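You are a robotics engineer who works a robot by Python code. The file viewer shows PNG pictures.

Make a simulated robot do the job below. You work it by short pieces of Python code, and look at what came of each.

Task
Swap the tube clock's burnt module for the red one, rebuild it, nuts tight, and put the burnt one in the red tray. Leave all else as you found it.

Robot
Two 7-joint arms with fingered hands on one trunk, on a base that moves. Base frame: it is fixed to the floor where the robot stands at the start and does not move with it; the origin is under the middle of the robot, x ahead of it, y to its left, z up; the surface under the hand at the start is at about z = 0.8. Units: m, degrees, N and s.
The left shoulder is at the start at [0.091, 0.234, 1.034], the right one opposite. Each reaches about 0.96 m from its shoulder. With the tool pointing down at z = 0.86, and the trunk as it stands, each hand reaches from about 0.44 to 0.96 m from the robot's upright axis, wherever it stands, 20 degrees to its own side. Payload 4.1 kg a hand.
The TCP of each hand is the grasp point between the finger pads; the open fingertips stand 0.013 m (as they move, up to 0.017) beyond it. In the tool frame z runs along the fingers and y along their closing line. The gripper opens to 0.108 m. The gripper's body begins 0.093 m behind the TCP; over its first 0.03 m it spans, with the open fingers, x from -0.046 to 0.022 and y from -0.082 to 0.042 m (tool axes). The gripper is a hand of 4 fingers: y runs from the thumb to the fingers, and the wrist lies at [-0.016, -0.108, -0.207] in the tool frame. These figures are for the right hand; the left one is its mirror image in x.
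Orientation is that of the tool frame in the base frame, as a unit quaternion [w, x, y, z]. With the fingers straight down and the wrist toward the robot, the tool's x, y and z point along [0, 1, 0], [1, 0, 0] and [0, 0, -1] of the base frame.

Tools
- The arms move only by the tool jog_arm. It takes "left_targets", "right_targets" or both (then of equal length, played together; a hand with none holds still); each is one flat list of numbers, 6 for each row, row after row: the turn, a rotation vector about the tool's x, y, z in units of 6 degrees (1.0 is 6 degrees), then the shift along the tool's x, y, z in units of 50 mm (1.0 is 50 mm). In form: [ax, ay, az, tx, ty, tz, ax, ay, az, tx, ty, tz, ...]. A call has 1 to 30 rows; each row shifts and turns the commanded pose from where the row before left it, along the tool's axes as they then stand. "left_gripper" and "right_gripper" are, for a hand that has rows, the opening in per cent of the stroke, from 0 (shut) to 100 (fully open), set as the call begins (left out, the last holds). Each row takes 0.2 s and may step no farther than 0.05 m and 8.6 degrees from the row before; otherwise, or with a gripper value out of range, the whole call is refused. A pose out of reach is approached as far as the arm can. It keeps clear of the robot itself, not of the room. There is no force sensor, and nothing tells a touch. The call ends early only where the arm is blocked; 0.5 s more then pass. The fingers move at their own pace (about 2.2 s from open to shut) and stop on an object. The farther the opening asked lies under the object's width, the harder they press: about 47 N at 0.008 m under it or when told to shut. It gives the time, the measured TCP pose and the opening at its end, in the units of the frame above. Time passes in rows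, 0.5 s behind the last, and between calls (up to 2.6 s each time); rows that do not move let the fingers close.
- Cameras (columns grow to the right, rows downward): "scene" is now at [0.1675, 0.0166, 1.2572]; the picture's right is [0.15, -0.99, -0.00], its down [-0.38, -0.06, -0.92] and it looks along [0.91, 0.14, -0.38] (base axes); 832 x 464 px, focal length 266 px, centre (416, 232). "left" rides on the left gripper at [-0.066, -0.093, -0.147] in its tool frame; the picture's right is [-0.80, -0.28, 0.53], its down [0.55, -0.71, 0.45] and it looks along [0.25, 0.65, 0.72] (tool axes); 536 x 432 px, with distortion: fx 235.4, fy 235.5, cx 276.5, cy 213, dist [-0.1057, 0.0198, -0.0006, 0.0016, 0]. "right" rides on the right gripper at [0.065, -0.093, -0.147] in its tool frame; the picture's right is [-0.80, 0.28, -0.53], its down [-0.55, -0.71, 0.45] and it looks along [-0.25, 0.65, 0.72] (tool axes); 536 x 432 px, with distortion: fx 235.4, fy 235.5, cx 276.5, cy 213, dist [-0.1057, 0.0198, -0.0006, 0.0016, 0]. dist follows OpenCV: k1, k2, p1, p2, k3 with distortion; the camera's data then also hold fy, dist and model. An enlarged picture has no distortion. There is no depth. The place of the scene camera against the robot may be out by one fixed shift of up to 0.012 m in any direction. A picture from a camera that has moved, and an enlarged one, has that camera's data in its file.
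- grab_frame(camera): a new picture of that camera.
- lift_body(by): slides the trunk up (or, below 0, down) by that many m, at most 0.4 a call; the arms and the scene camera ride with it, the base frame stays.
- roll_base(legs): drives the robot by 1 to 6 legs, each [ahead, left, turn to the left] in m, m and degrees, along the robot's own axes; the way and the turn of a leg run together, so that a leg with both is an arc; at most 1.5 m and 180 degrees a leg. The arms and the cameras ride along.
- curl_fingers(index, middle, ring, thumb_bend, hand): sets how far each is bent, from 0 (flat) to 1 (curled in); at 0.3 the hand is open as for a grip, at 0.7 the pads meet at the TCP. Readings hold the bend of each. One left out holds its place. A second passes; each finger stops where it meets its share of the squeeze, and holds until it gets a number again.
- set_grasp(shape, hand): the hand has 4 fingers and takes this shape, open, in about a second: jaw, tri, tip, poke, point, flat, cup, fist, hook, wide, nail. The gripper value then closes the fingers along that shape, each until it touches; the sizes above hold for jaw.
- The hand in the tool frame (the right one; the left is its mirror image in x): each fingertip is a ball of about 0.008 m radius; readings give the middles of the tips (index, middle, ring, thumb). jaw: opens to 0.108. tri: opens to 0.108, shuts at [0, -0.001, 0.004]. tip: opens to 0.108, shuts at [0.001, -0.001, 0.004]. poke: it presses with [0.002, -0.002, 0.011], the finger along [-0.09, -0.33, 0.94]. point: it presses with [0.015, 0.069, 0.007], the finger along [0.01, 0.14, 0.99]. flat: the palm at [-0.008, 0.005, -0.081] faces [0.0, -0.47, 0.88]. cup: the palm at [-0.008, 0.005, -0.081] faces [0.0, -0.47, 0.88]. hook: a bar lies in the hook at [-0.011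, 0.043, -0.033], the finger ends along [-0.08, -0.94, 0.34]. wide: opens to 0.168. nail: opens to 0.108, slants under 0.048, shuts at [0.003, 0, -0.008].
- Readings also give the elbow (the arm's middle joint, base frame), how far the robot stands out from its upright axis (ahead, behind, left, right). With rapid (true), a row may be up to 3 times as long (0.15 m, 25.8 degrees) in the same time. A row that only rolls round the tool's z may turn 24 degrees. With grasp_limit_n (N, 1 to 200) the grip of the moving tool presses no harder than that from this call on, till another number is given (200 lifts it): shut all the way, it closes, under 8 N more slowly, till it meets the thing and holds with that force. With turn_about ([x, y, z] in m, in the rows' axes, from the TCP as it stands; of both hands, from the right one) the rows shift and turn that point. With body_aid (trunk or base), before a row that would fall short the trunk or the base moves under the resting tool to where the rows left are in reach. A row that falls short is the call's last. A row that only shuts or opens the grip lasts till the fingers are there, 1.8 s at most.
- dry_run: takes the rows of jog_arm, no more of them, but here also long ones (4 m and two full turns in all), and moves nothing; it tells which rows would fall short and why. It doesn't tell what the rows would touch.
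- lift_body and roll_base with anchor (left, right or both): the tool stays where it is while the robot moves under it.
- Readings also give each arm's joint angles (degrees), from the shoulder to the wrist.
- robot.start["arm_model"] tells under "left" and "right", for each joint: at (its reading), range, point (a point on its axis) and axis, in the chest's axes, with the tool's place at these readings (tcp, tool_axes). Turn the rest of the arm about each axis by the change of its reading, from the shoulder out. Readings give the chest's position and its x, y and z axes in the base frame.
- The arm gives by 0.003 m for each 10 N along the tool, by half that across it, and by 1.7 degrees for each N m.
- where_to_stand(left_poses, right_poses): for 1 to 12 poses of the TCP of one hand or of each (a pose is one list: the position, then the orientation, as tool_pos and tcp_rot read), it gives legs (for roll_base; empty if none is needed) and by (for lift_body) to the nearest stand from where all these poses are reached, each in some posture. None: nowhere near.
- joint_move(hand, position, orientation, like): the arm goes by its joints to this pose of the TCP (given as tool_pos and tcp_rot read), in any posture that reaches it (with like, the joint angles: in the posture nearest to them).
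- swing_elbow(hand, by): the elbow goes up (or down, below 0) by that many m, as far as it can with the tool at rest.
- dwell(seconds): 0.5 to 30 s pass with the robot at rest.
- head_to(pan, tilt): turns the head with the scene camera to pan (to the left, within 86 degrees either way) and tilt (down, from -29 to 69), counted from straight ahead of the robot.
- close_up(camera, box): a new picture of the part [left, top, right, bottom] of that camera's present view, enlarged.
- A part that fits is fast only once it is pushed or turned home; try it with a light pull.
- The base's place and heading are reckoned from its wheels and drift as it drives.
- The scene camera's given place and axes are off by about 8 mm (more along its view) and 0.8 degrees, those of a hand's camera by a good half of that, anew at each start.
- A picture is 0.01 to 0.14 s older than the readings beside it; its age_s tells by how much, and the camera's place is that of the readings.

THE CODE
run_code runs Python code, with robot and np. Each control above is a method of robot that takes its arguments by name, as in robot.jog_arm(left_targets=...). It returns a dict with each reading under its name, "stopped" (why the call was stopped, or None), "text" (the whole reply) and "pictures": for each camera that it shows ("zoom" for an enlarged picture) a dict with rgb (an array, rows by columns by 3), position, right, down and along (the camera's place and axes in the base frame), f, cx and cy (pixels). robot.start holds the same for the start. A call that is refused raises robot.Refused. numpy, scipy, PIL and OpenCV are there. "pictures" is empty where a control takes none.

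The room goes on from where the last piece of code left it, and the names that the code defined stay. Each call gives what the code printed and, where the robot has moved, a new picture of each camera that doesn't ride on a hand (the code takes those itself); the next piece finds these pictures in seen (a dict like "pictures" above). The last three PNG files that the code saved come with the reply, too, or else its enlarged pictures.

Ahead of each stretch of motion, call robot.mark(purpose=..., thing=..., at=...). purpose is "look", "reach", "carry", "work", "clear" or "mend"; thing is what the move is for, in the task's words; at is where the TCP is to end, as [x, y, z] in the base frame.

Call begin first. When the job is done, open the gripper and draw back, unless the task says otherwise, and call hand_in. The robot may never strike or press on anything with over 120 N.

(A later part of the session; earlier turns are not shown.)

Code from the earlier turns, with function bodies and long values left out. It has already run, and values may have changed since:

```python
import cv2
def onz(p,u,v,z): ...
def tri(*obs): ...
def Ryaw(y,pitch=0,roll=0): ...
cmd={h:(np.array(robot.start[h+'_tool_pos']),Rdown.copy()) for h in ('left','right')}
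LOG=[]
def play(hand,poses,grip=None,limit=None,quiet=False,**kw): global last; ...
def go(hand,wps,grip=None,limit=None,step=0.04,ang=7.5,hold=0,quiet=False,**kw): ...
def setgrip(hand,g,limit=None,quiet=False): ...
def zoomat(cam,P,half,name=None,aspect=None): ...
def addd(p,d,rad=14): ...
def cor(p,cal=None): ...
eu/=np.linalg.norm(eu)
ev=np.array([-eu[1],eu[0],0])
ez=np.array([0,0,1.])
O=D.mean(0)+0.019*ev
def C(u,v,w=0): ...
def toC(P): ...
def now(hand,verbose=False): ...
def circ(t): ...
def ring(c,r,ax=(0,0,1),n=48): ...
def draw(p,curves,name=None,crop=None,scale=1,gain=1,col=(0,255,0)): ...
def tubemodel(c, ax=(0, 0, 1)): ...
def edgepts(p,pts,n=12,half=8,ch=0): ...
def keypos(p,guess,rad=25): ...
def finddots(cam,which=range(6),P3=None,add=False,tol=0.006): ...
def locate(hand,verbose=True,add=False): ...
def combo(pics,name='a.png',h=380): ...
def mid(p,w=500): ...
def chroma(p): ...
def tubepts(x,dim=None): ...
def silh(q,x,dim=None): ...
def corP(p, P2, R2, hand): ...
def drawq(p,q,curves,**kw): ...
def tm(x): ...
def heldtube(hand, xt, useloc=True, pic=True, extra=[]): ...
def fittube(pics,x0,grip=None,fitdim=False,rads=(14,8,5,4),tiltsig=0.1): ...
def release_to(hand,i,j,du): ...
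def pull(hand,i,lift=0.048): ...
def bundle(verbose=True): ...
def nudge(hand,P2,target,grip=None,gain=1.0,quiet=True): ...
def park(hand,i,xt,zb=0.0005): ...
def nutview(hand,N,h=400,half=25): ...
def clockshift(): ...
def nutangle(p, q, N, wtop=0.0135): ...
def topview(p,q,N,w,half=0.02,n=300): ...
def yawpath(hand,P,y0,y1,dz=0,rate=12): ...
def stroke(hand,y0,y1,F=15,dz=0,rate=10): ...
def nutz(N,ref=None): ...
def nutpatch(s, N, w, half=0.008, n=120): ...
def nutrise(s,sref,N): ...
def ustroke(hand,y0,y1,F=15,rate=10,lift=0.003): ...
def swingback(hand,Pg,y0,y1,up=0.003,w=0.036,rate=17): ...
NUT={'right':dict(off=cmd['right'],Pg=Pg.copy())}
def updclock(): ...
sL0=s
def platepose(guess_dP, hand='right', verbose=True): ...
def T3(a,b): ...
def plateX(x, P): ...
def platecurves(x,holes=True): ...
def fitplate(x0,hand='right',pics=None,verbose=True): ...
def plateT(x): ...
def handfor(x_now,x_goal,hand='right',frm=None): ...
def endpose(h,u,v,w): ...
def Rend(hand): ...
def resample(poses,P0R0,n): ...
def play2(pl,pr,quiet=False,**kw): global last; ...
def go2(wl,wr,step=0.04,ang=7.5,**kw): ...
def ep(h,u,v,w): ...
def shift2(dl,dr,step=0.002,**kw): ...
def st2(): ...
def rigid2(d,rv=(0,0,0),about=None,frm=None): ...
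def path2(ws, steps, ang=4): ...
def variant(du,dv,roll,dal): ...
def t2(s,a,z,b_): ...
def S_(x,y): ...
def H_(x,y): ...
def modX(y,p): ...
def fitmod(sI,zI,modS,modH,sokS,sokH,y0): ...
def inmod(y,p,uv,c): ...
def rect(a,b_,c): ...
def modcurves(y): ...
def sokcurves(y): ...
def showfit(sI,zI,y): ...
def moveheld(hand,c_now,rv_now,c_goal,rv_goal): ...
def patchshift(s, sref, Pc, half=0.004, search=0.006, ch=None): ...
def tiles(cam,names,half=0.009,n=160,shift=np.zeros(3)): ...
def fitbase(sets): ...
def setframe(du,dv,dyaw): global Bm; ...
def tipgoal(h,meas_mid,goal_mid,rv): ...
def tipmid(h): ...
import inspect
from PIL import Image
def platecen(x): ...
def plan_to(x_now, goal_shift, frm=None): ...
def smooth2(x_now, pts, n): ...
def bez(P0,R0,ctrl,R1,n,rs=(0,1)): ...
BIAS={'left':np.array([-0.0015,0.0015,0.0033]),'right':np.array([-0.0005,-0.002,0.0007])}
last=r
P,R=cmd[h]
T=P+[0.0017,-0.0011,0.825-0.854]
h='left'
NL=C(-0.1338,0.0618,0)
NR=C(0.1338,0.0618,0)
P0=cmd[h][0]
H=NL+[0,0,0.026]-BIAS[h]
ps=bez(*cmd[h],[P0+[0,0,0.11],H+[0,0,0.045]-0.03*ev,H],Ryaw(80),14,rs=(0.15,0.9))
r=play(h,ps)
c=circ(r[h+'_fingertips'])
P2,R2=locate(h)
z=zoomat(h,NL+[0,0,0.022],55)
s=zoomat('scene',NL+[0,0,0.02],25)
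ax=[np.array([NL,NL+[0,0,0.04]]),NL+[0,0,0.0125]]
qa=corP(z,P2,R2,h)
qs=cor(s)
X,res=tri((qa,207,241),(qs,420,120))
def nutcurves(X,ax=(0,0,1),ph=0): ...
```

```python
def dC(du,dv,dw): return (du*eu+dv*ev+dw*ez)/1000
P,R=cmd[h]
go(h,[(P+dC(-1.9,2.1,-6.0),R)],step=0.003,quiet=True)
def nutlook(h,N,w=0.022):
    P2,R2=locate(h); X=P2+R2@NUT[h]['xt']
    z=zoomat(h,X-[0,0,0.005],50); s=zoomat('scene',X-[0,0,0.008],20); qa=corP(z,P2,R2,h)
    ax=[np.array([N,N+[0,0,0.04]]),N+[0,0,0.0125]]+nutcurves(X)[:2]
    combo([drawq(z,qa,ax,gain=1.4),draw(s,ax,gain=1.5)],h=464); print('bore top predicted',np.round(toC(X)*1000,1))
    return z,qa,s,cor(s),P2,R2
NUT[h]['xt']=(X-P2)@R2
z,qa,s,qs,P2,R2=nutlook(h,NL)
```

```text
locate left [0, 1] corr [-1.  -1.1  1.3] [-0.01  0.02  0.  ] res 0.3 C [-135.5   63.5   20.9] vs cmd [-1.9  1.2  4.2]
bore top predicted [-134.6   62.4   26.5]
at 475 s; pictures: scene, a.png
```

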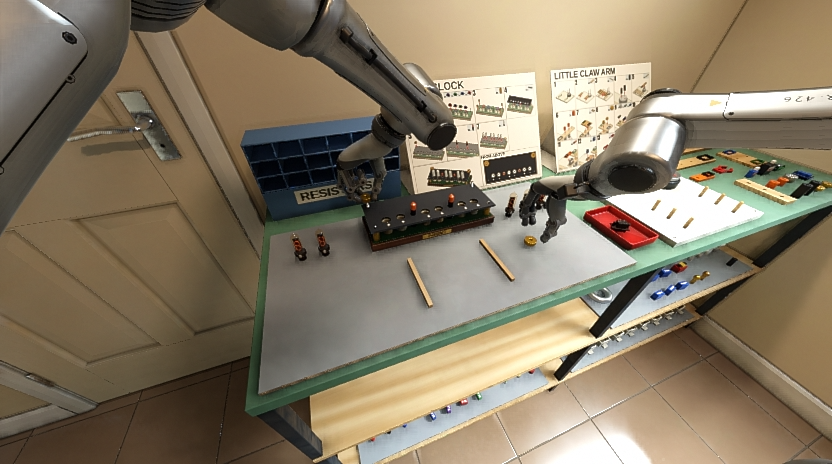

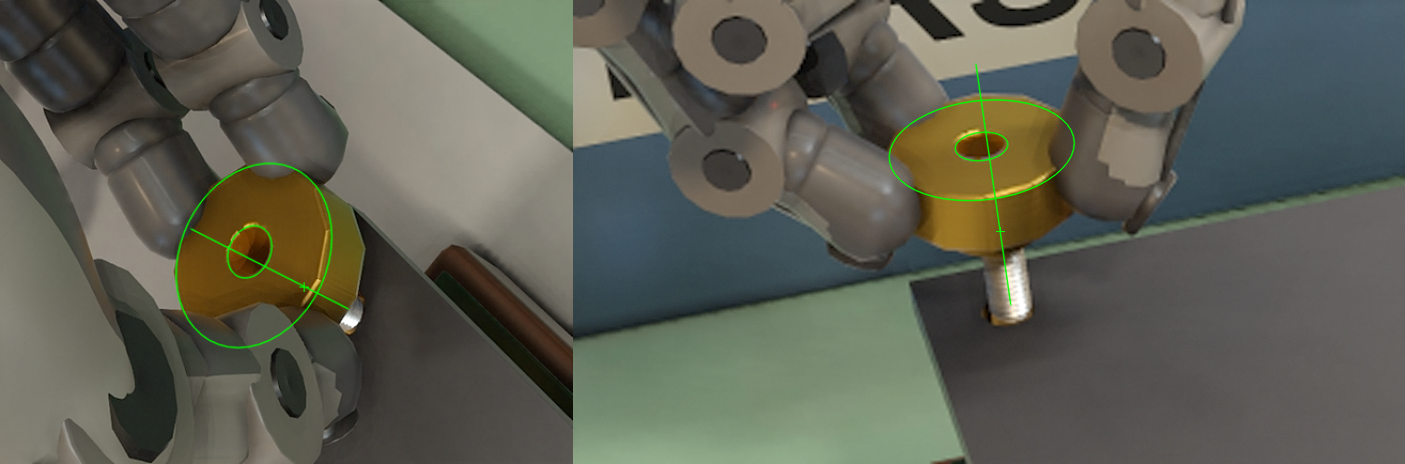

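```python
P,R=cmd[h]
go(h,[(P+dC(0.6,-0.7,-0.8),R),(P+dC(0.6,-0.7,-10.0),R)],step=0.0025,quiet=True)
z,qa,s,qs,P2,R2=nutlook(h,NL); print(circ(last[h+'_fingertips']),last[h+'_fingertips']); clockshift();
```

```text
locate left [0, 1] corr [-0.1 -0.9  2. ] [-0.01  0.02 -0.01] res 0.7 C [-135.2   61.4   11.4] vs cmd [-3.3  1.2  4.7]
bore top predicted [-134.2   60.3   17. ]
(array([ 0.0002, -0.0009]), np.float64(0.01777269341247694)) [[-0.0101, 0.0136, 0.0035], [0.0115, 0.0129, 0.0043], [0.027, -0.0039, -0.0709], [0.0012, -0.0186, 0.0027]]
clock dots shift uv [(0, [0.1, -0.2]), (1, [0.1, -0.2]), (2, [0.1, -0.1]), (3, [0.0, -0.0]), (4, [-0.0, -0.1]), (5, [-0.0, -0.0])]
at 477 s; pictures: scene, a.png
```

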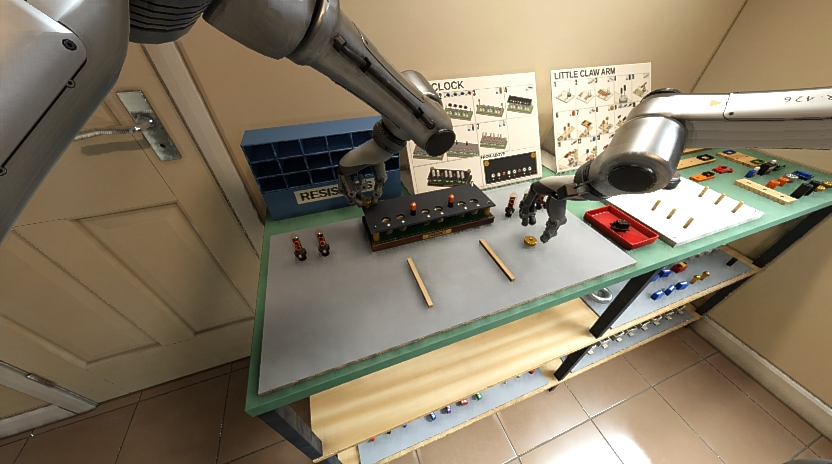

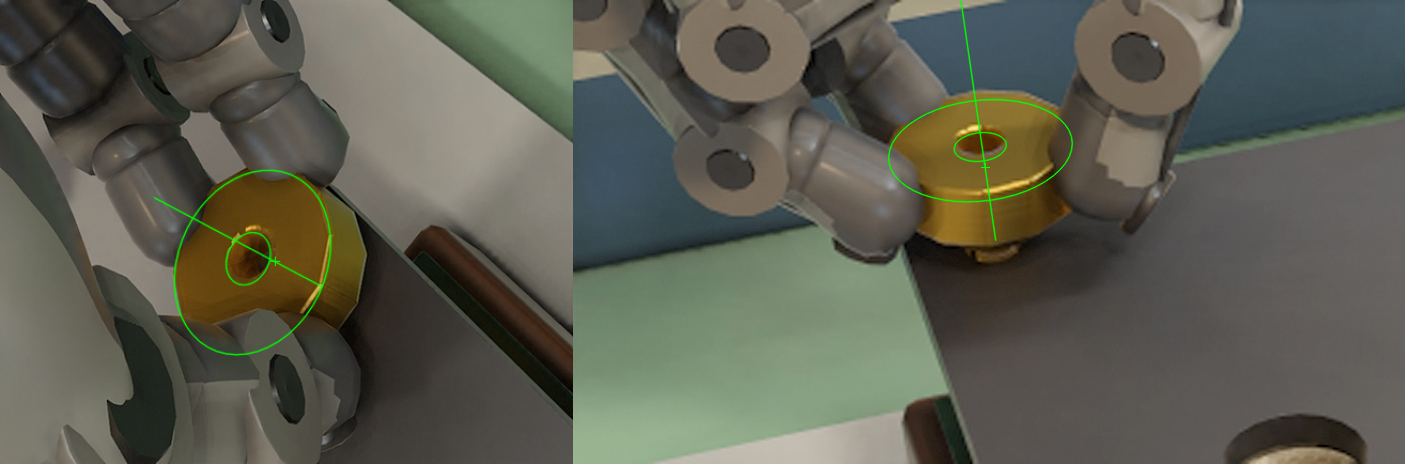

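```python
def yawof(R): return np.degrees(np.arctan2(R[1,1],R[0,1]))
for hh0,t0,t1 in (('left',200,299),('right',85,194)):
    D={}
    for hh,c,r in LOG:
        if hh==hh0 and t0<r['clock']<t1 and c[0][2]<0.89:
            y=int(round(yawof(c[1]))); cc,rad=circ(r[hh+'_fingertips']); held=0.0158<rad<0.0205
            D.setdefault((y,held),[]).append(np.r_[(np.array(r[hh+'_tool_pos'])-c[0])*1000,cc*1000,c[0][:2]*1000])
    for k,v in sorted(D.items()): print(hh0,k,len(v),np.round(np.mean(v,0),1))
print(cmd['left'][0],NL,NR)
```

```text
left (-100, np.False_) 10 [ -1.6   0.1   1.4   0.1   0.5 664.9  22.9]
left (-100, np.True_) 9 [ -1.6   0.3   1.3  -0.1  -0.8 665.   22.9]
left (-80, np.True_) 1 [ -0.4   1.1   3.9  -0.5   0.1 665.   23.3]
left (80, np.True_) 13 [ -1.4   1.2   0.9  -0.5  -0.1 665.   22.8]
right (-120, np.False_) 7 [  -0.6   -0.4    0.5   -0.4    0.6  721.4 -236.3]
right (-120, np.True_) 7 [  -1.    -0.9    0.4    1.3   -0.3  721.4 -236.3]
right (-105, np.False_) 4 [  -0.9   -0.6    0.4   -0.7    0.7  721.5 -236.7]
right (-105, np.True_) 4 [  -0.8   -0.6    0.4    0.9   -0.3  721.5 -236.7]
right (-75, np.False_) 1 [  -0.9   -0.3    1.1   -1.7    0.2  721.5 -236.7]
right (-75, np.True_) 1 [  -0.6   -1.4   -0.7    0.3    0.3  721.5 -236.7]
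right (-55, np.False_) 2 [   0.3   -0.9    2.8   -4.     3.6  721.9 -236.3]
right (-55, np.True_) 1 [  -0.7   -1.6   -0.3    0.9    0.3  721.5 -236.7]
right (15, np.True_) 6 [   0.    -2.4   -1.3    1.7    0.5  721.5 -236.7]
right (18, np.True_) 7 [  -0.7   -3.    -1.3    1.7    0.3  721.4 -236.3]
[0.6648 0.0242 0.8804] [0.6622 0.0242 0.8737] [ 0.719  -0.2373  0.8737]
at 477 s; pictures: none, as the robot has not moved
```

```python
h='left'
robot.mark(purpose='work',thing='left nut',at=[float(a) for a in NL+[0,0,0.008]])
sN0=zoomat('scene',NL+[0,0,0.012],25)
Pg=np.array([0.6644,0.0237,0.8795])
r=play(h,[(Pg,Ryaw(80))]+yawpath(h,Pg,80,-100,0,rate=11),quiet=True)
print(circ(r[h+'_fingertips'])); now(h,1); clockshift()
s=zoomat('scene',NL+[0,0,0.012],25); z=zoomat(h,NL+[0,0,0.012],50)
X=NL+[0,0,0.017]
combo([draw(z,nutcurves(X)[:2],gain=1.4),draw(s,nutcurves(X)[:2],gain=1.5)],h=464)
```

```text
(array([-0.0004, -0.0006]), np.float64(0.017204998342607136))
now left [0.6605 0.0245 0.8841] err [-3.9  0.8  4.6] rot [-0.08 -0.19  0.02] C [-134.5   60.2   10.4]
clock dots shift uv [(0, [0.0, -0.2]), (1, [0.0, -0.2]), (2, [-0.0, -0.1]), (3, [-0.1, -0.0]), (4, [-0.1, -0.1]), (5, [-0.1, 0.1])]
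at 481 s; pictures: scene, a.png
```

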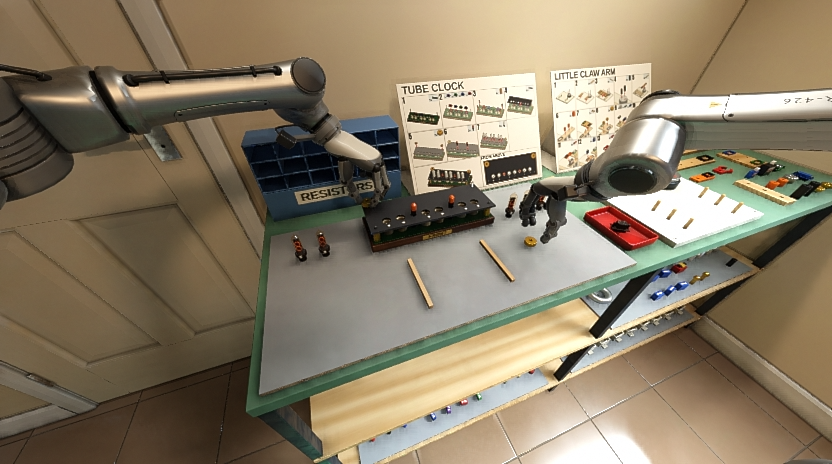

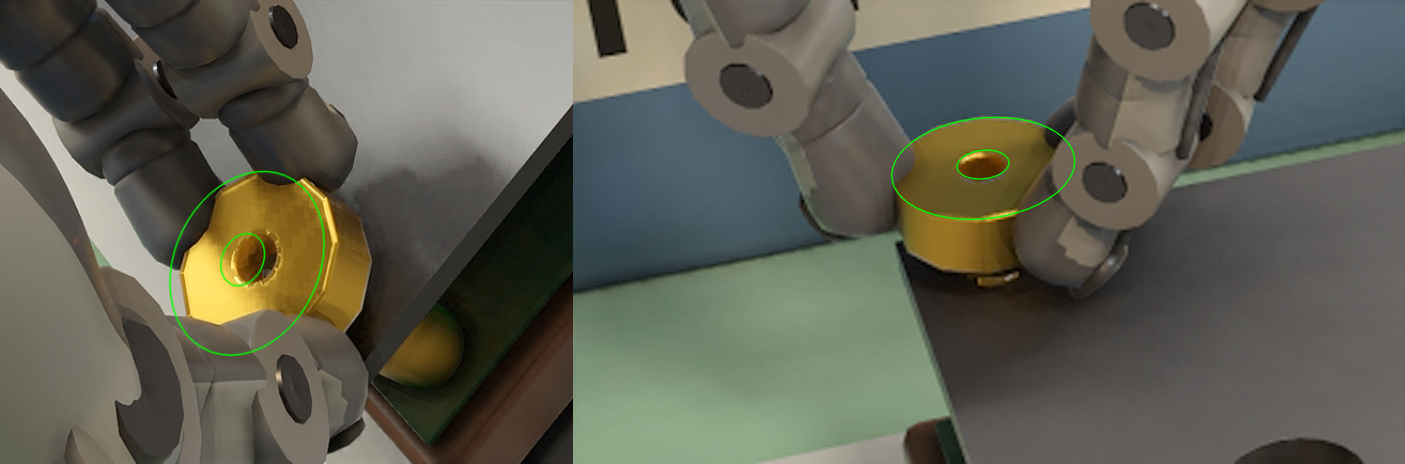

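```python
def nuth(s,sref,N,wref):
    a=nutpatch(sref,N,wref,0.008,161).astype(np.float32)[...,0]; b_=nutpatch(s,N,wref,0.013,261).astype(np.float32)[...,0]
    t=a[52:108,36:125]; m=cv2.matchTemplate(b_,t,cv2.TM_CCOEFF_NORMED); _,mx,_,(x,y)=cv2.minMaxLoc(m)
    return round(wref*1000+(102-y)*0.1,2),round((x-86)*0.1,2),round(mx,2)
sLa=s; print(nuth(sN0,sLa,NL,0.0169))
def tstroke(h,Pg,ylo,yhi,up,F=15,rate=12,yend=None):
    swingback(h,Pg,round(yawof(cmd[h][1]),3),yhi,up=up,w=0.037,rate=18)
    r=setgrip(h,0,limit=F,quiet=True); c=circ(r[h+'_fingertips']); print('grip',np.round(c[0]*1000,1),round(c[1]*1000,1),end=' ')
    if not 0.0158<c[1]<0.0205: raise RuntimeError('bad grip')
    r=play(h,yawpath(h,Pg,yhi,ylo if yend is None else yend,0,rate),quiet=True); c=circ(r[h+'_fingertips']); print('after',np.round(c[0]*1000,1),round(c[1]*1000,1),'z',r[h+'_tool_pos'][2],end=' ')
Pg=np.array([0.6646,0.0237,0.8791]); pics=[]
for k in range(3):
    Pg=Pg-[0,0,0.0004]
    tstroke(h,Pg,-100,80,up=0.0004)
    s=zoomat('scene',NL+[0,0,0.012],25); print(nuth(s,sLa,NL,0.0169),last['clock']); pics.append(mid(s,400))
clockshift()
combo(pics,h=464)
```

```text
(17.4, -0.1, 0.96)
grip [ 0.3 -1.4] 18.8 after [ 0.2 -0.1] 17.7 z 0.8822 (16.8, -0.1, 0.98) 490.8
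grip [0.3 0.3] 18.9 after [-1.1  0.9] 17.6 z 0.8814 (16.7, 0.0, 0.99) 499.8
grip [1.8 0. ] 17.7 after [ 0.7 -0. ] 17.2 z 0.8819 (16.1, 0.0, 0.98) 509.8
clock dots shift uv [(0, [-0.1, 0.7]), (1, [-0.1, 0.6]), (2, [-0.1, 0.5]), (3, [-0.1, 0.3]), (4, [-0.2, 0.2]), (5, [-0.2, 0.0])]
at 510 s; pictures: scene, a.png
```

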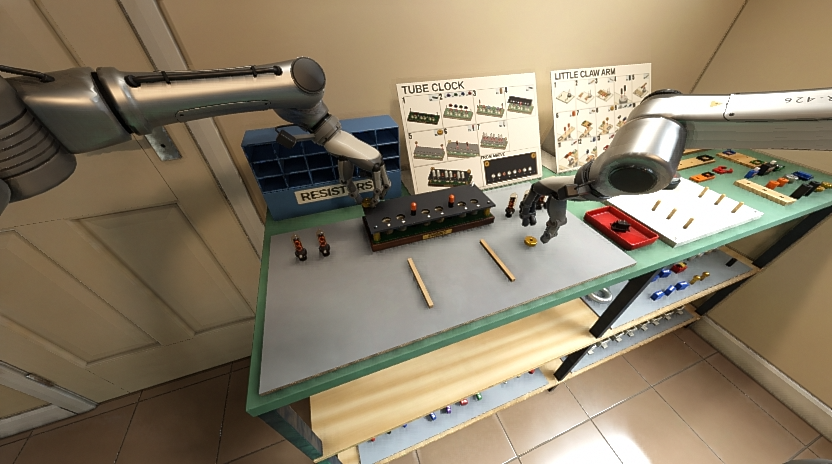

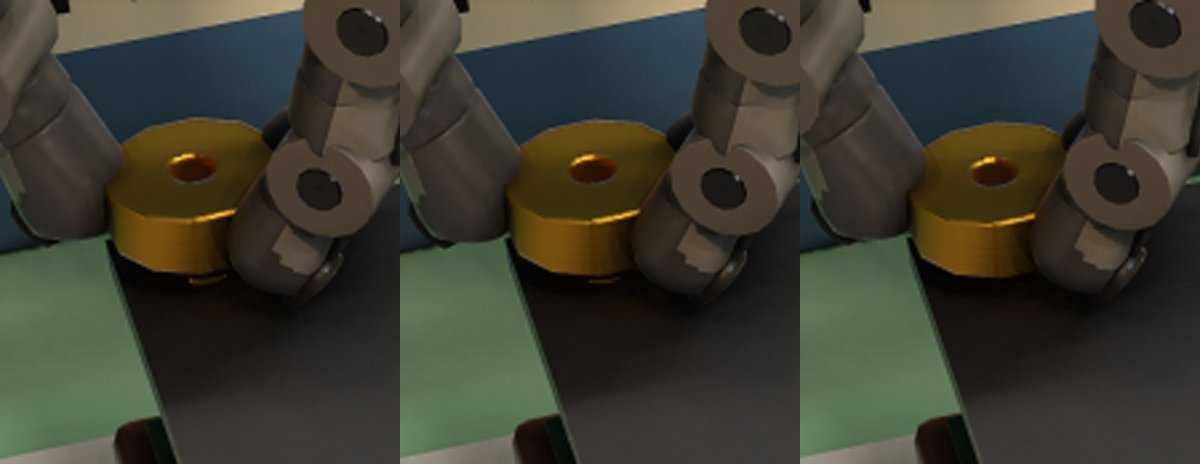

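```python
def rigidnow():
    ds=finddots('scene')
    A=np.array([d[3][:2] for d in ds]); B=np.array([onz(cor(d[0]),*d[2],O[2])[:2] for d in ds]); a,b=A-A.mean(0),B-B.mean(0)
    th=np.arctan2((a[:,0]*b[:,1]-a[:,1]*b[:,0]).sum(),(a*b).sum()); Rr=np.array([[np.cos(th),-np.sin(th)],[np.sin(th),np.cos(th)]])
    return lambda X: np.r_[Rr@(X[:2]-A.mean(0))+B.mean(0),X[2]],np.degrees(th),len(ds)
def nuth2(s,sref,Nref,wref,N):
    a=nutpatch(sref,Nref,wref,0.008,161).astype(np.float32)[...,0]; b_=nutpatch(s,N,wref,0.013,261).astype(np.float32)[...,0]
    t=a[52:108,36:125]; m=cv2.matchTemplate(b_,t,cv2.TM_CCOEFF_NORMED); _,mx,_,(x,y)=cv2.minMaxLoc(m)
    return round(wref*1000+(102-y)*0.1,2),round((x-86)*0.1,2),round(mx,2)
NLref=NL+dC(0,-0.25,0)
f,th,n=rigidnow(); print(nuth2(s,sLa,NLref,0.0169,f(NL)),th,n)
pics=[]
for k in range(4):
    Pg=np.r_[f(NL)[:2]+[0.0022,-0.0005],Pg[2]-0.0003]
    tstroke(h,Pg,-100,80,up=0.001)
    f,th,n=rigidnow(); s=zoomat('scene',NL+[0,0,0.012],25); hgt=nuth2(s,sLa,NLref,0.0169,f(NL)); print(hgt,np.round(toC(f(NL))*1000,1),last['clock']); pics.append(mid(s,400))
    if hgt[0]<14.15: break
combo(pics,h=464)
```

```text
(15.4, 0.0, 0.98) -0.17241978224335447 6
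grip [ 0.9 -0.2] 17.7 after [-0.7  0.6] 17.6 z 0.8816 (14.9, 0.2, 0.98) [-133.8   62.5    0. ] 519.6
grip [ 0.2 -1. ] 18.4 after [-0.1  0.2] 17.3 z 0.8806 (14.5, 0.1, 0.95) [-133.9   62.5    0. ] 529.0
grip [ 0.9 -1.6] 18.5 after [ 0.2 -0.4] 18.4 z 0.8797 (14.0, 0.2, 0.96) [-133.8   62.6    0. ] 539.1
at 539 s; pictures: scene, a.png
```

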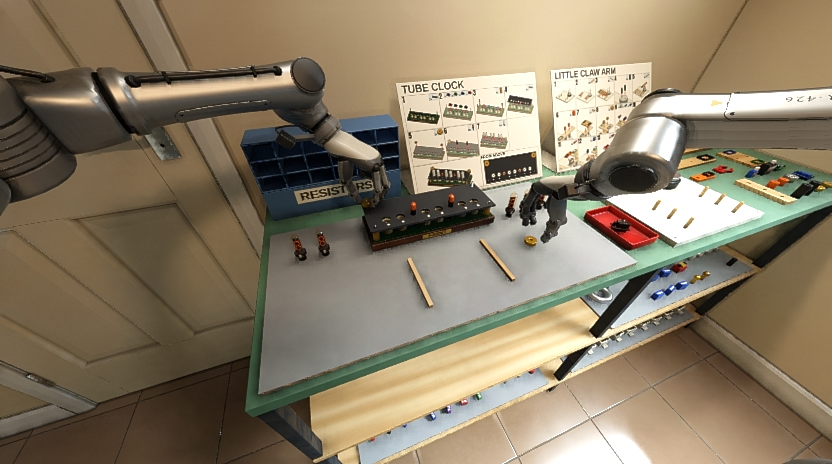

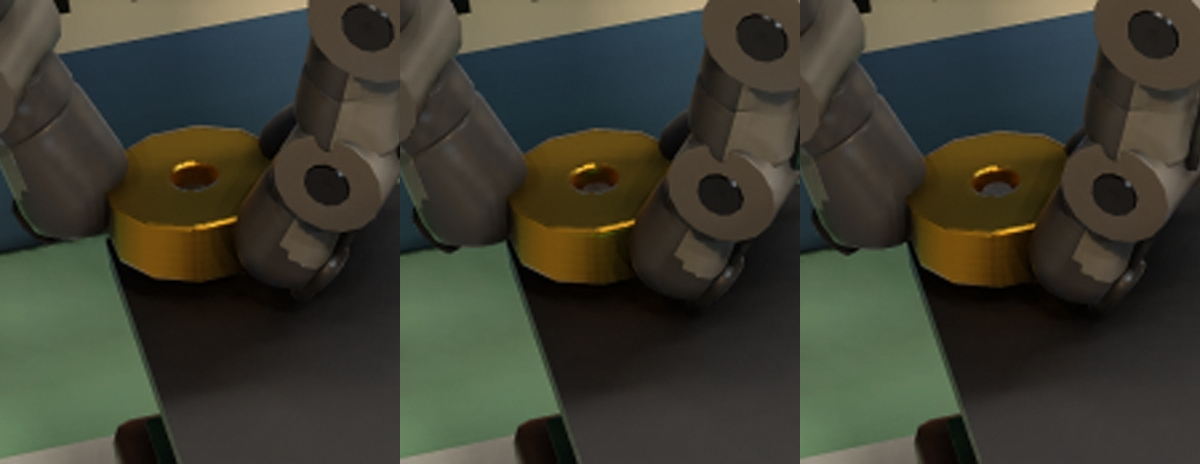

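```python
def borec(s,Ng,w=0.0137):
    return nutpatch(s,Ng,w,0.016,400)
# place of the old stud: from the old picture's centre ray
q=cor(sL0); Nold=onz(q,416,232,O[2]+0.012)-[0,0,0.012]
print(np.round(toC(Nold)*1000,1),q['position'],cor(s)['position'])
z=zoomat(h,NL+[0,0,0.012],50); P2,R2=now(h)
g=lambda im:(255*(im/255.)**0.65).astype(np.uint8)
combo([g(borec(sL0,Nold)),g(borec(s,f(NL))),g(topview(z,cor(z),f(NL),0.0137,0.02,400))],h=500)
```

```text
[-134.6   53.9    0. ] [ 0.1539 -0.0199  1.2278] [ 0.1543 -0.0205  1.2239]
at 539 s; pictures: a.png
```

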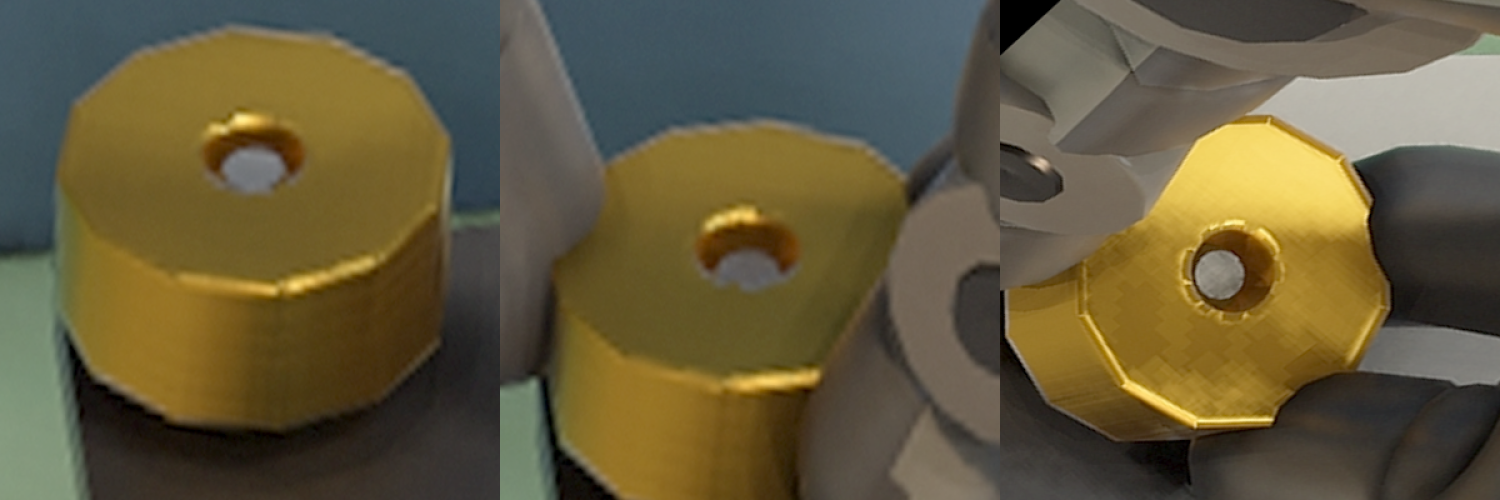

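```python
Pg=np.r_[f(NL)[:2]+[0.0022,-0.0005],Pg[2]-0.0003]
tstroke(h,Pg,-100,80,up=0.0012)
f,th,n=rigidnow(); s=zoomat('scene',NL+[0,0,0.012],25); hgt=nuth2(s,sLa,NLref,0.0169,f(NL)); print(hgt,np.round(toC(f(NL))*1000,1),th,Pg)
z=zoomat(h,NL+[0,0,0.012],50)
def bore(s,N,w,half=0.006):
    return g(nutpatch(s,N,w,half,400))
combo([bore(sL0,Nold,0.0137+0.0062),bore(s,f(NL),hgt[0]/1000),g(topview(z,cor(z),f(NL),0.0137,0.02,400))],h=500)
```

```text
grip [ 0.7 -0.8] 18.3 after [-1.  -0.3] 17.5 z 0.8801 (13.5, 0.1, 0.93) [-134.    62.6    0. ] -0.1626271102210592 [0.6652 0.0239 0.8767]
at 549 s; pictures: scene, a.png
```

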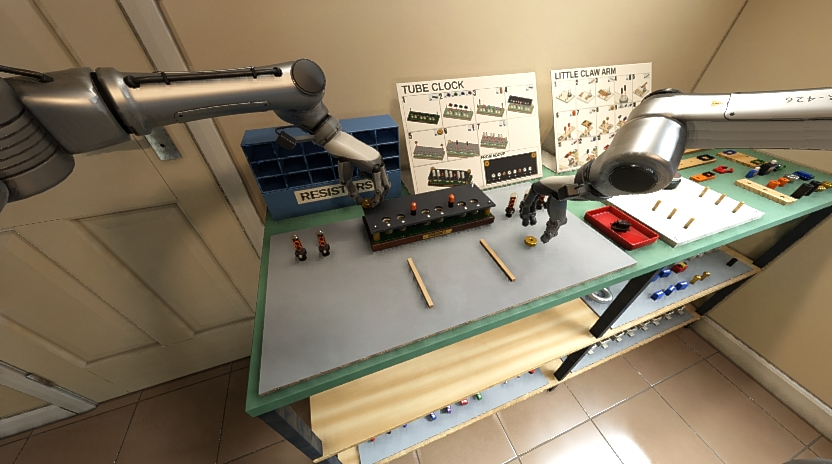

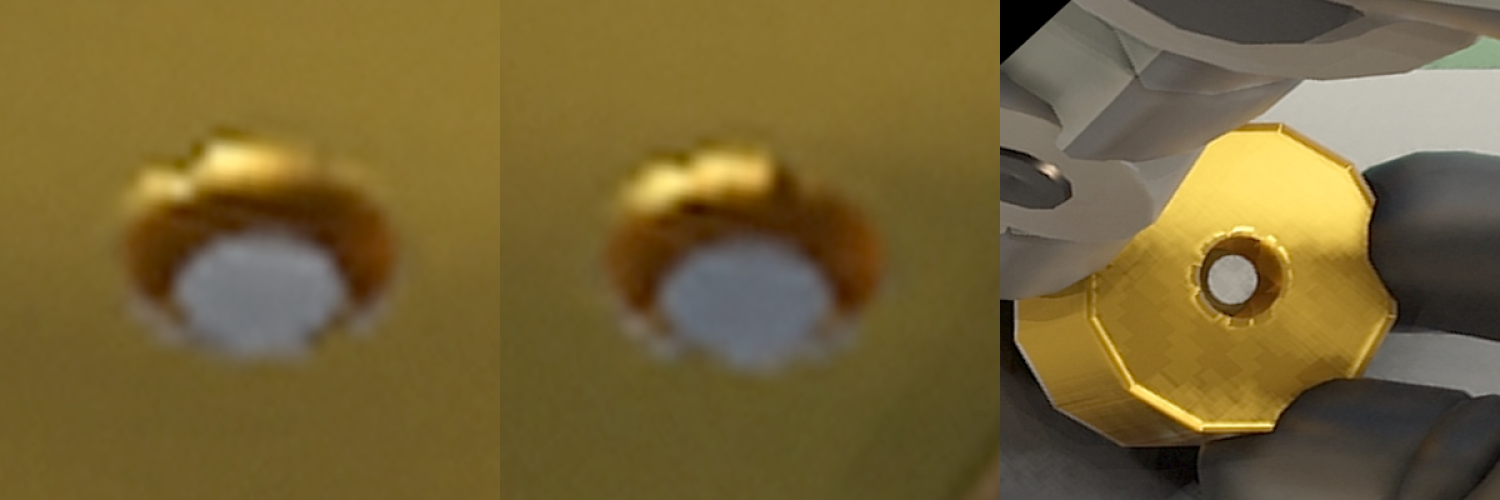

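```python
def toolview(h,N):
    z=zoomat(h,N+[0,0,0.012],42); return z
def polar(z,N,w=0.0135):
    return g(topview(z,cor(z),N,w,0.018,400))
def mark12(im,ph,r=0.0127,half=0.018):
    im=im.copy(); n=im.shape[0]
    return im
Pg=np.r_[f(NL)[:2]+[0.0022,-0.0005],0.8765]
swingback(h,Pg,-100,80,up=0.0012,w=0.037,rate=18)
r=setgrip(h,0,limit=15,quiet=True); c=circ(r[h+'_fingertips']); print('grip',np.round(c[0]*1000,1),round(c[1]*1000,1))
z0=toolview(h,f(NL)); V=[z0]
r=play(h,yawpath(h,Pg,80,35,0,8),quiet=True); c=circ(r[h+'_fingertips']); print('after',np.round(c[0]*1000,1),round(c[1]*1000,1),r[h+'_fingertips']); now(h,1)
V.append(toolview(h,f(NL))); f,th,n=rigidnow(); print(np.round(toC(f(NL))*1000,1),th,n)
Image.fromarray(np.vstack([np.hstack([g(v['rgb'])[17:417,68:468] for v in V]),np.hstack([polar(v,f(NL)) for v in V])])).save('a.png')
```

```text
grip [-1.8 -0.7] 18.0
after [-0.8 -0.3] 17.9 [[-0.0098, 0.0152, 0.0036], [0.0103, 0.0138, 0.0031], [0.0269, -0.0043, -0.0704], [0.0002, -0.0182, 0.0031]]
now left [0.6623 0.0256 0.8792] err [-2.9  1.6  2.7] rot [0.28 0.15 0.31] C [-135.2   62.2    5.6]
[-134.    62.5    0. ] -0.13597058833521314 6
at 557 s; pictures: scene, a.png
```

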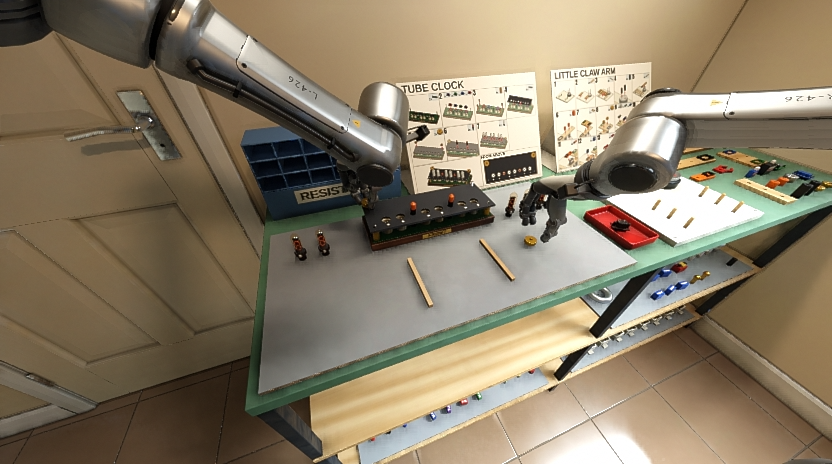

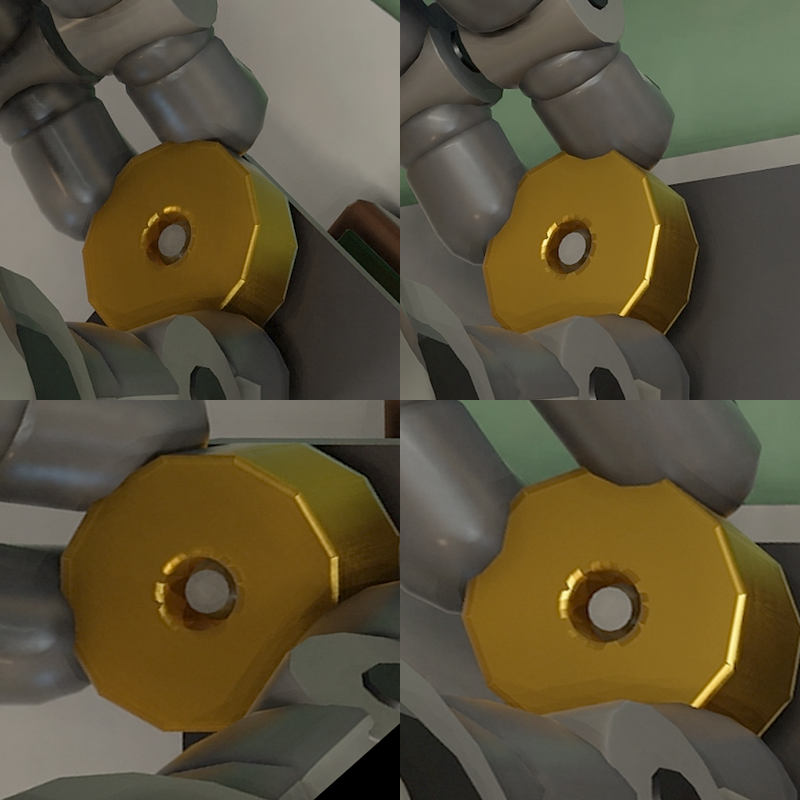

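```python
def nutphase(z,N,w=0.0135,verbose=False):
    # phase (deg, mod 30, from +u towards +v) of the 12-gon's corners; bore centre refined first
    im=topview(z,cor(z),N,w,0.018,400).astype(np.float32)
    gold=cv2.GaussianBlur(im[...,0]-im[...,2],(0,0),1.0); lum=cv2.GaussianBlur(im.sum(2),(0,0),1.0)
    G=np.hypot(cv2.Sobel(gold,cv2.CV_32F,1,0),cv2.Sobel(gold,cv2.CV_32F,0,1))+0.5*np.hypot(cv2.Sobel(lum,cv2.CV_32F,1,0),cv2.Sobel(lum,cv2.CV_32F,0,1))
    G=np.minimum(G,60); k=400/36.
    t=np.linspace(0,1,12,endpoint=False); best=(-1,)
    def poly(ph,r):
        a=np.radians(ph+30*np.arange(13)); c=np.c_[np.cos(a),-np.sin(a)]*r*k
        return (c[:-1,None]*(1-t[None,:,None])+c[1:,None]*t[None,:,None]).reshape(-1,2)
    for r in (12.4,12.7):
        for ph in np.arange(0,30,1.):
            p=np.round(poly(ph,r)).astype(int); K=np.zeros((320,320),np.float32); K[p[:,1]+160,p[:,0]+160]=1
            m=cv2.matchTemplate(G,K,cv2.TM_CCORR); _,mx,_,(x,y)=cv2.minMaxLoc(m)
            if mx>best[0]: best=(mx,ph,r,x+160,y+160)
    _,ph,r,x,y=best; out=np.ascontiguousarray(g(im.astype(np.uint8)))
    for a in np.radians(ph+30*np.arange(12)): cv2.circle(out,(int(x+np.cos(a)*r*k),int(y-np.sin(a)*r*k)),4,(0,255,0),1)
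    return ph,out
r=play(h,yawpath(h,Pg,35,20,0,6),quiet=True); c=circ(r[h+'_fingertips']); print('after',np.round(c[0]*1000,1),round(c[1]*1000,1),r[h+'_fingertips']); now(h,1)
V.append(toolview(h,f(NL))); f,th,n=rigidnow(); print(np.round(toC(f(NL))*1000,1),th,n)
R_=[nutphase(v,f(NL)) for v in V]; print([a[0] for a in R_])
Image.fromarray(np.hstack([a[1] for a in R_])).save('a.png')
```

```text
after [-0.8 -0.3] 18.0 [[-0.0098, 0.0152, 0.0036], [0.0089, 0.0148, 0.0031], [0.0269, -0.0043, -0.0704], [-0.0006, -0.0183, 0.0019]]
now left [0.6629 0.0255 0.8798] err [-2.3  1.5  3.3] rot [-0.05  0.28  0.47] C [-134.9   62.7    6.1]
[-134.1   62.5    0. ] -0.14260348890874205 6
[np.float64(16.0), np.float64(3.0), np.float64(20.0)]
at 559 s; pictures: scene, a.png
```

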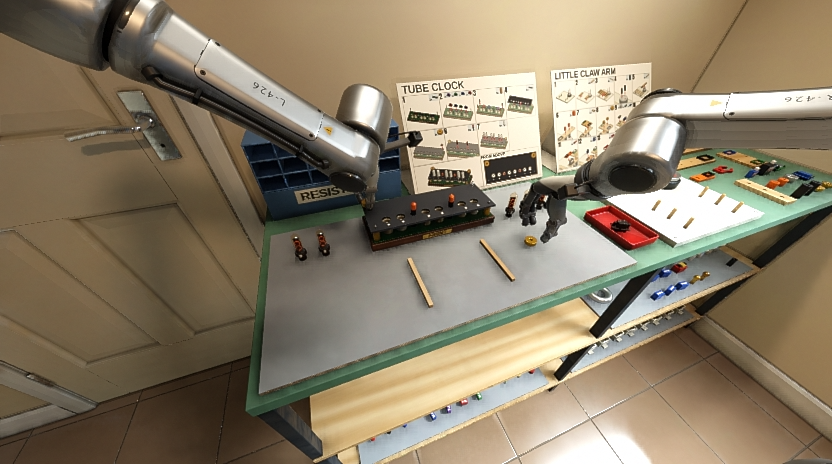

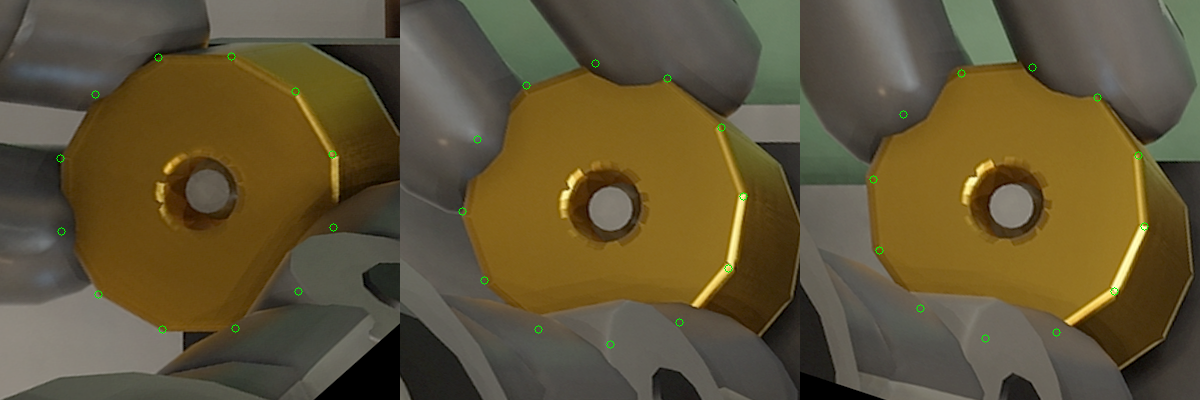

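```python
R_=[]; y=20; prev=20.0
for y1 in (-20,-60,-100):
    r=play(h,yawpath(h,Pg,y,y1,0,9),quiet=True); c=circ(r[h+'_fingertips'])
    f,th,n=rigidnow(); v=toolview(h,f(NL)); ph,im=nutphase(v,f(NL)); R_.append(im)
    lag=(ph-prev-(y1-y)+8)%30-8
    P,R=now(h)
    print(y1,'phase',ph,'lag',lag,'grip',np.round(c[0]*1000,1),round(c[1]*1000,1),'yaw err',round(yawof(R)-y1,2),np.round(toC(f(NL))*1000,1),round(th,2)); y=y1; prev=ph
    if abs(lag)>4 or not 0.0162<c[1]<0.02: break
s=zoomat('scene',NL+[0,0,0.012],25)
Image.fromarray(np.hstack(R_+[g(mid(s,400)[32:432])])).save('a.png')
```

```text
-20 phase 20.0 lag 10.0 grip [-0.7 -0.2] 18.1 yaw err 0.67 [-134.1   62.6    0. ] -0.17
at 561 s; pictures: scene, a.png
```

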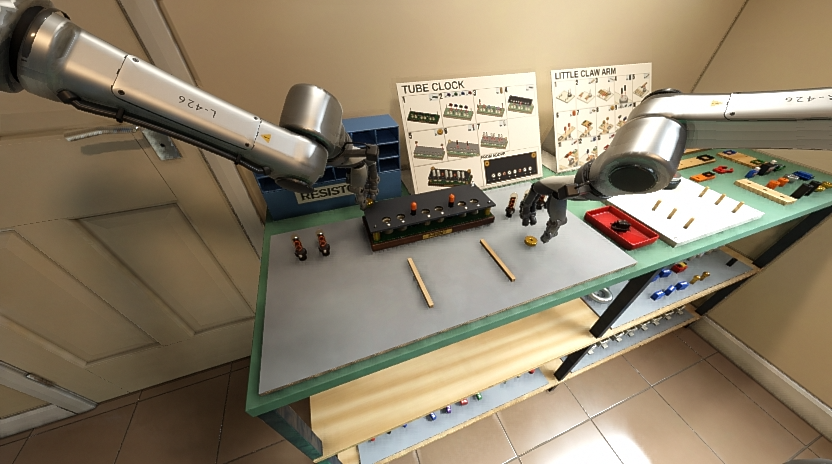

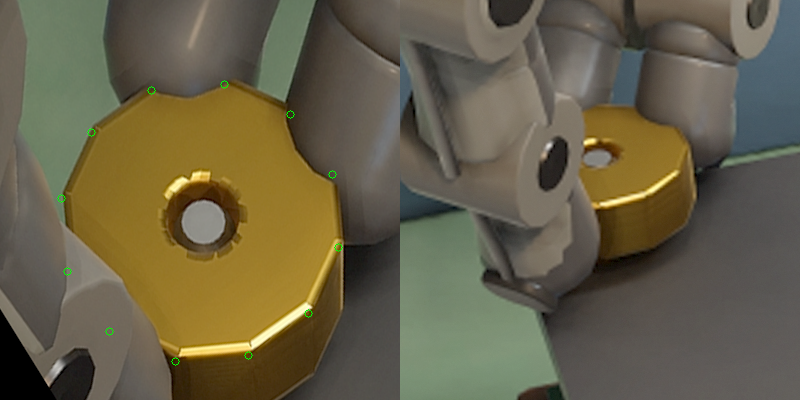

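```python
def seg(h,N,Pg,y,y1,prev,rate=7,**kw):
    global f
    r=play(h,yawpath(h,Pg,y,y1,0,rate),quiet=True,**kw); c=circ(r[h+'_fingertips'])
    f,th,n=rigidnow(); v=toolview(h,f(N)); ph,im=nutphase(v,f(N))
    lag=(ph-prev-(y1-y)+8)%30-8; P,R=now(h)
    print(y1,'phase',ph,'lag',lag,'grip',np.round(c[0]*1000,1),round(c[1]*1000,1),'yaw err',round(yawof(R)-y1,2),np.round(toC(f(N))*1000,1),round(th,2),n)
    return ph,lag,im,c
ph,lag,im,c=seg(h,NL,Pg,-20,-40,20.0)
s=zoomat('scene',NL+[0,0,0.012],25)
Image.fromarray(np.hstack([R_[-1],im,g(mid(s,400)[32:432])])).save('a.png')
```

```text
-40 phase 21.0 lag 21.0 grip [-3.5 -0.9] 17.7 yaw err 0.74 [-133.9   62.3    0. ] -0.1 6
at 562 s; pictures: scene, a.png
```

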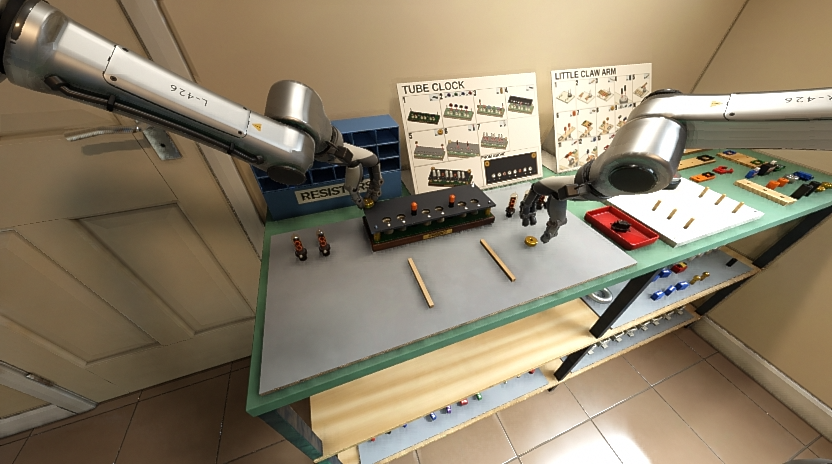

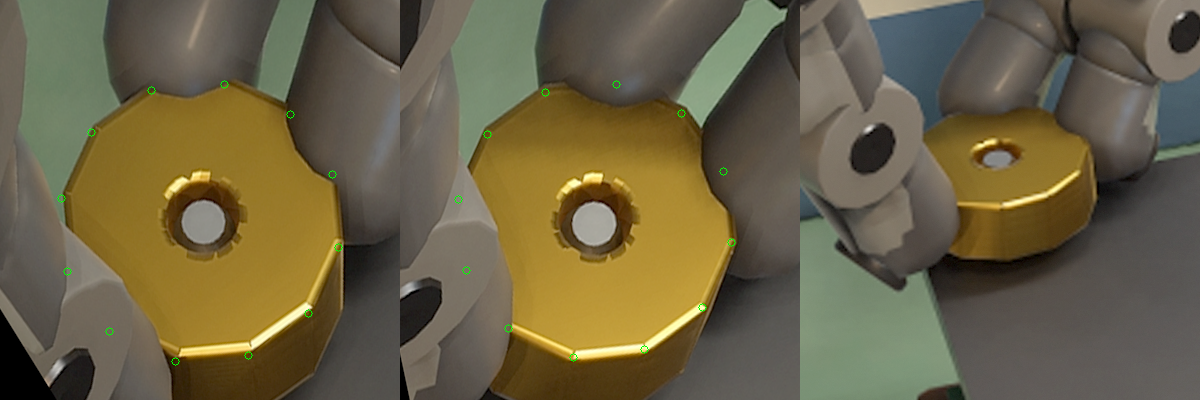

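```python
ph2,lag,im2,c=seg(h,NL,Pg,-40,-62,ph,rate=6,grip=0,limit=22)
s=zoomat('scene',NL+[0,0,0.012],25)
Image.fromarray(np.hstack([im,im2,g(mid(s,400)[32:432])])).save('a.png')
print('orig',nutphase(sL0,Nold+dC(0.8,8.5,0))[0])
```

```text
-62 phase 12.0 lag 13.0 grip [-3.2  0. ] 17.3 yaw err 0.76 [-134.    61.5    0. ] 0.05 6
orig 0.0
at 564 s; pictures: scene, a.png
```

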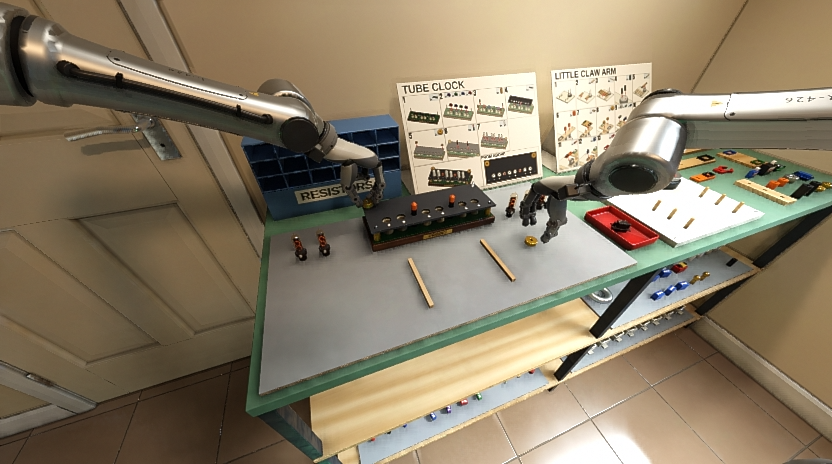

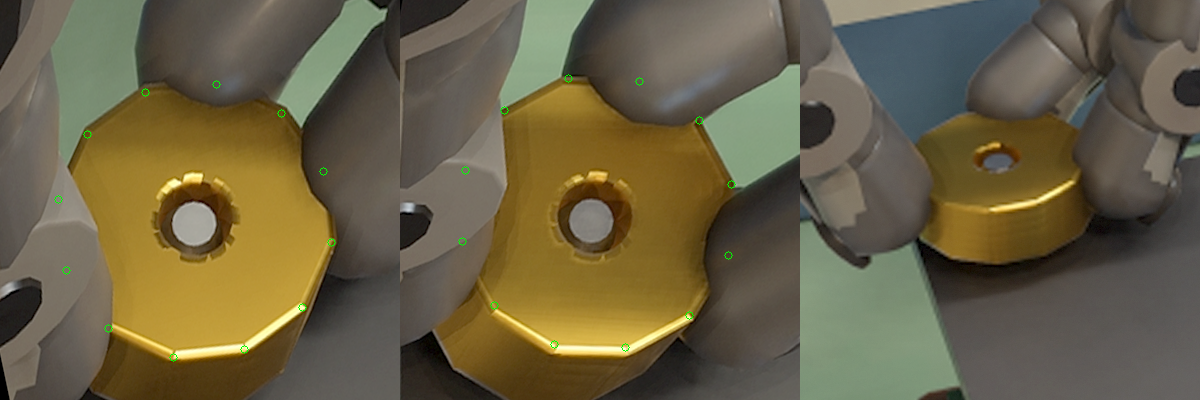

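```python
print(last[h+'_fingertips'])
Pg=np.r_[f(NL)[:2]+[0.0022,-0.0005],0.8757]
swingback(h,Pg,-62,-25,up=0.002,w=0.037,rate=14)
r=setgrip(h,0,limit=30,quiet=True); c=circ(r[h+'_fingertips']); print('grip',np.round(c[0]*1000,1),round(c[1]*1000,1),r[h+'_fingertips'],r[h+'_tool_pos'])
f,th,n=rigidnow(); th0=th; ph,im=nutphase(toolview(h,f(NL)),f(NL)); print(ph,th); IM=[im]; y=-25
if 0.016<c[1]<0.02:
    for k in range(2):
        ph,lag,im,c=seg(h,NL,Pg,y,y-9,ph,rate=5); y-=9; IM.append(im)
        if abs(rigidnow()[1]-th0)>0.8 or c[1]<0.016: break
s=zoomat('scene',NL+[0,0,0.012],25)
Image.fromarray(np.hstack(IM+[g(mid(s,400)[32:432])])).save('a.png')
```

```text
[[-0.0106, 0.0157, 0.0046], [0.01, 0.0112, 0.0027], [0.0269, -0.0043, -0.0704], [0.0003, -0.0169, 0.003]]
grip [-1.1 -1. ] 17.0 [[-0.0117, 0.0123, 0.0041], [0.0112, 0.0108, 0.0031], [0.0265, -0.0074, -0.0682], [-0.0003, -0.018, 0.0032]] [0.6615, 0.0241, 0.8786]
14.0 0.04942513411065895
-34 phase 15.0 lag 10.0 grip [-4.1  1.2] 17.4 yaw err 0.43 [-133.5   60.1    0. ] 0.26 6
-43 phase 15.0 lag 9.0 grip [-5.8  0.4] 16.8 yaw err 0.89 [-133.7   60.2    0. ] 0.29 6
at 571 s; pictures: scene, a.png
```

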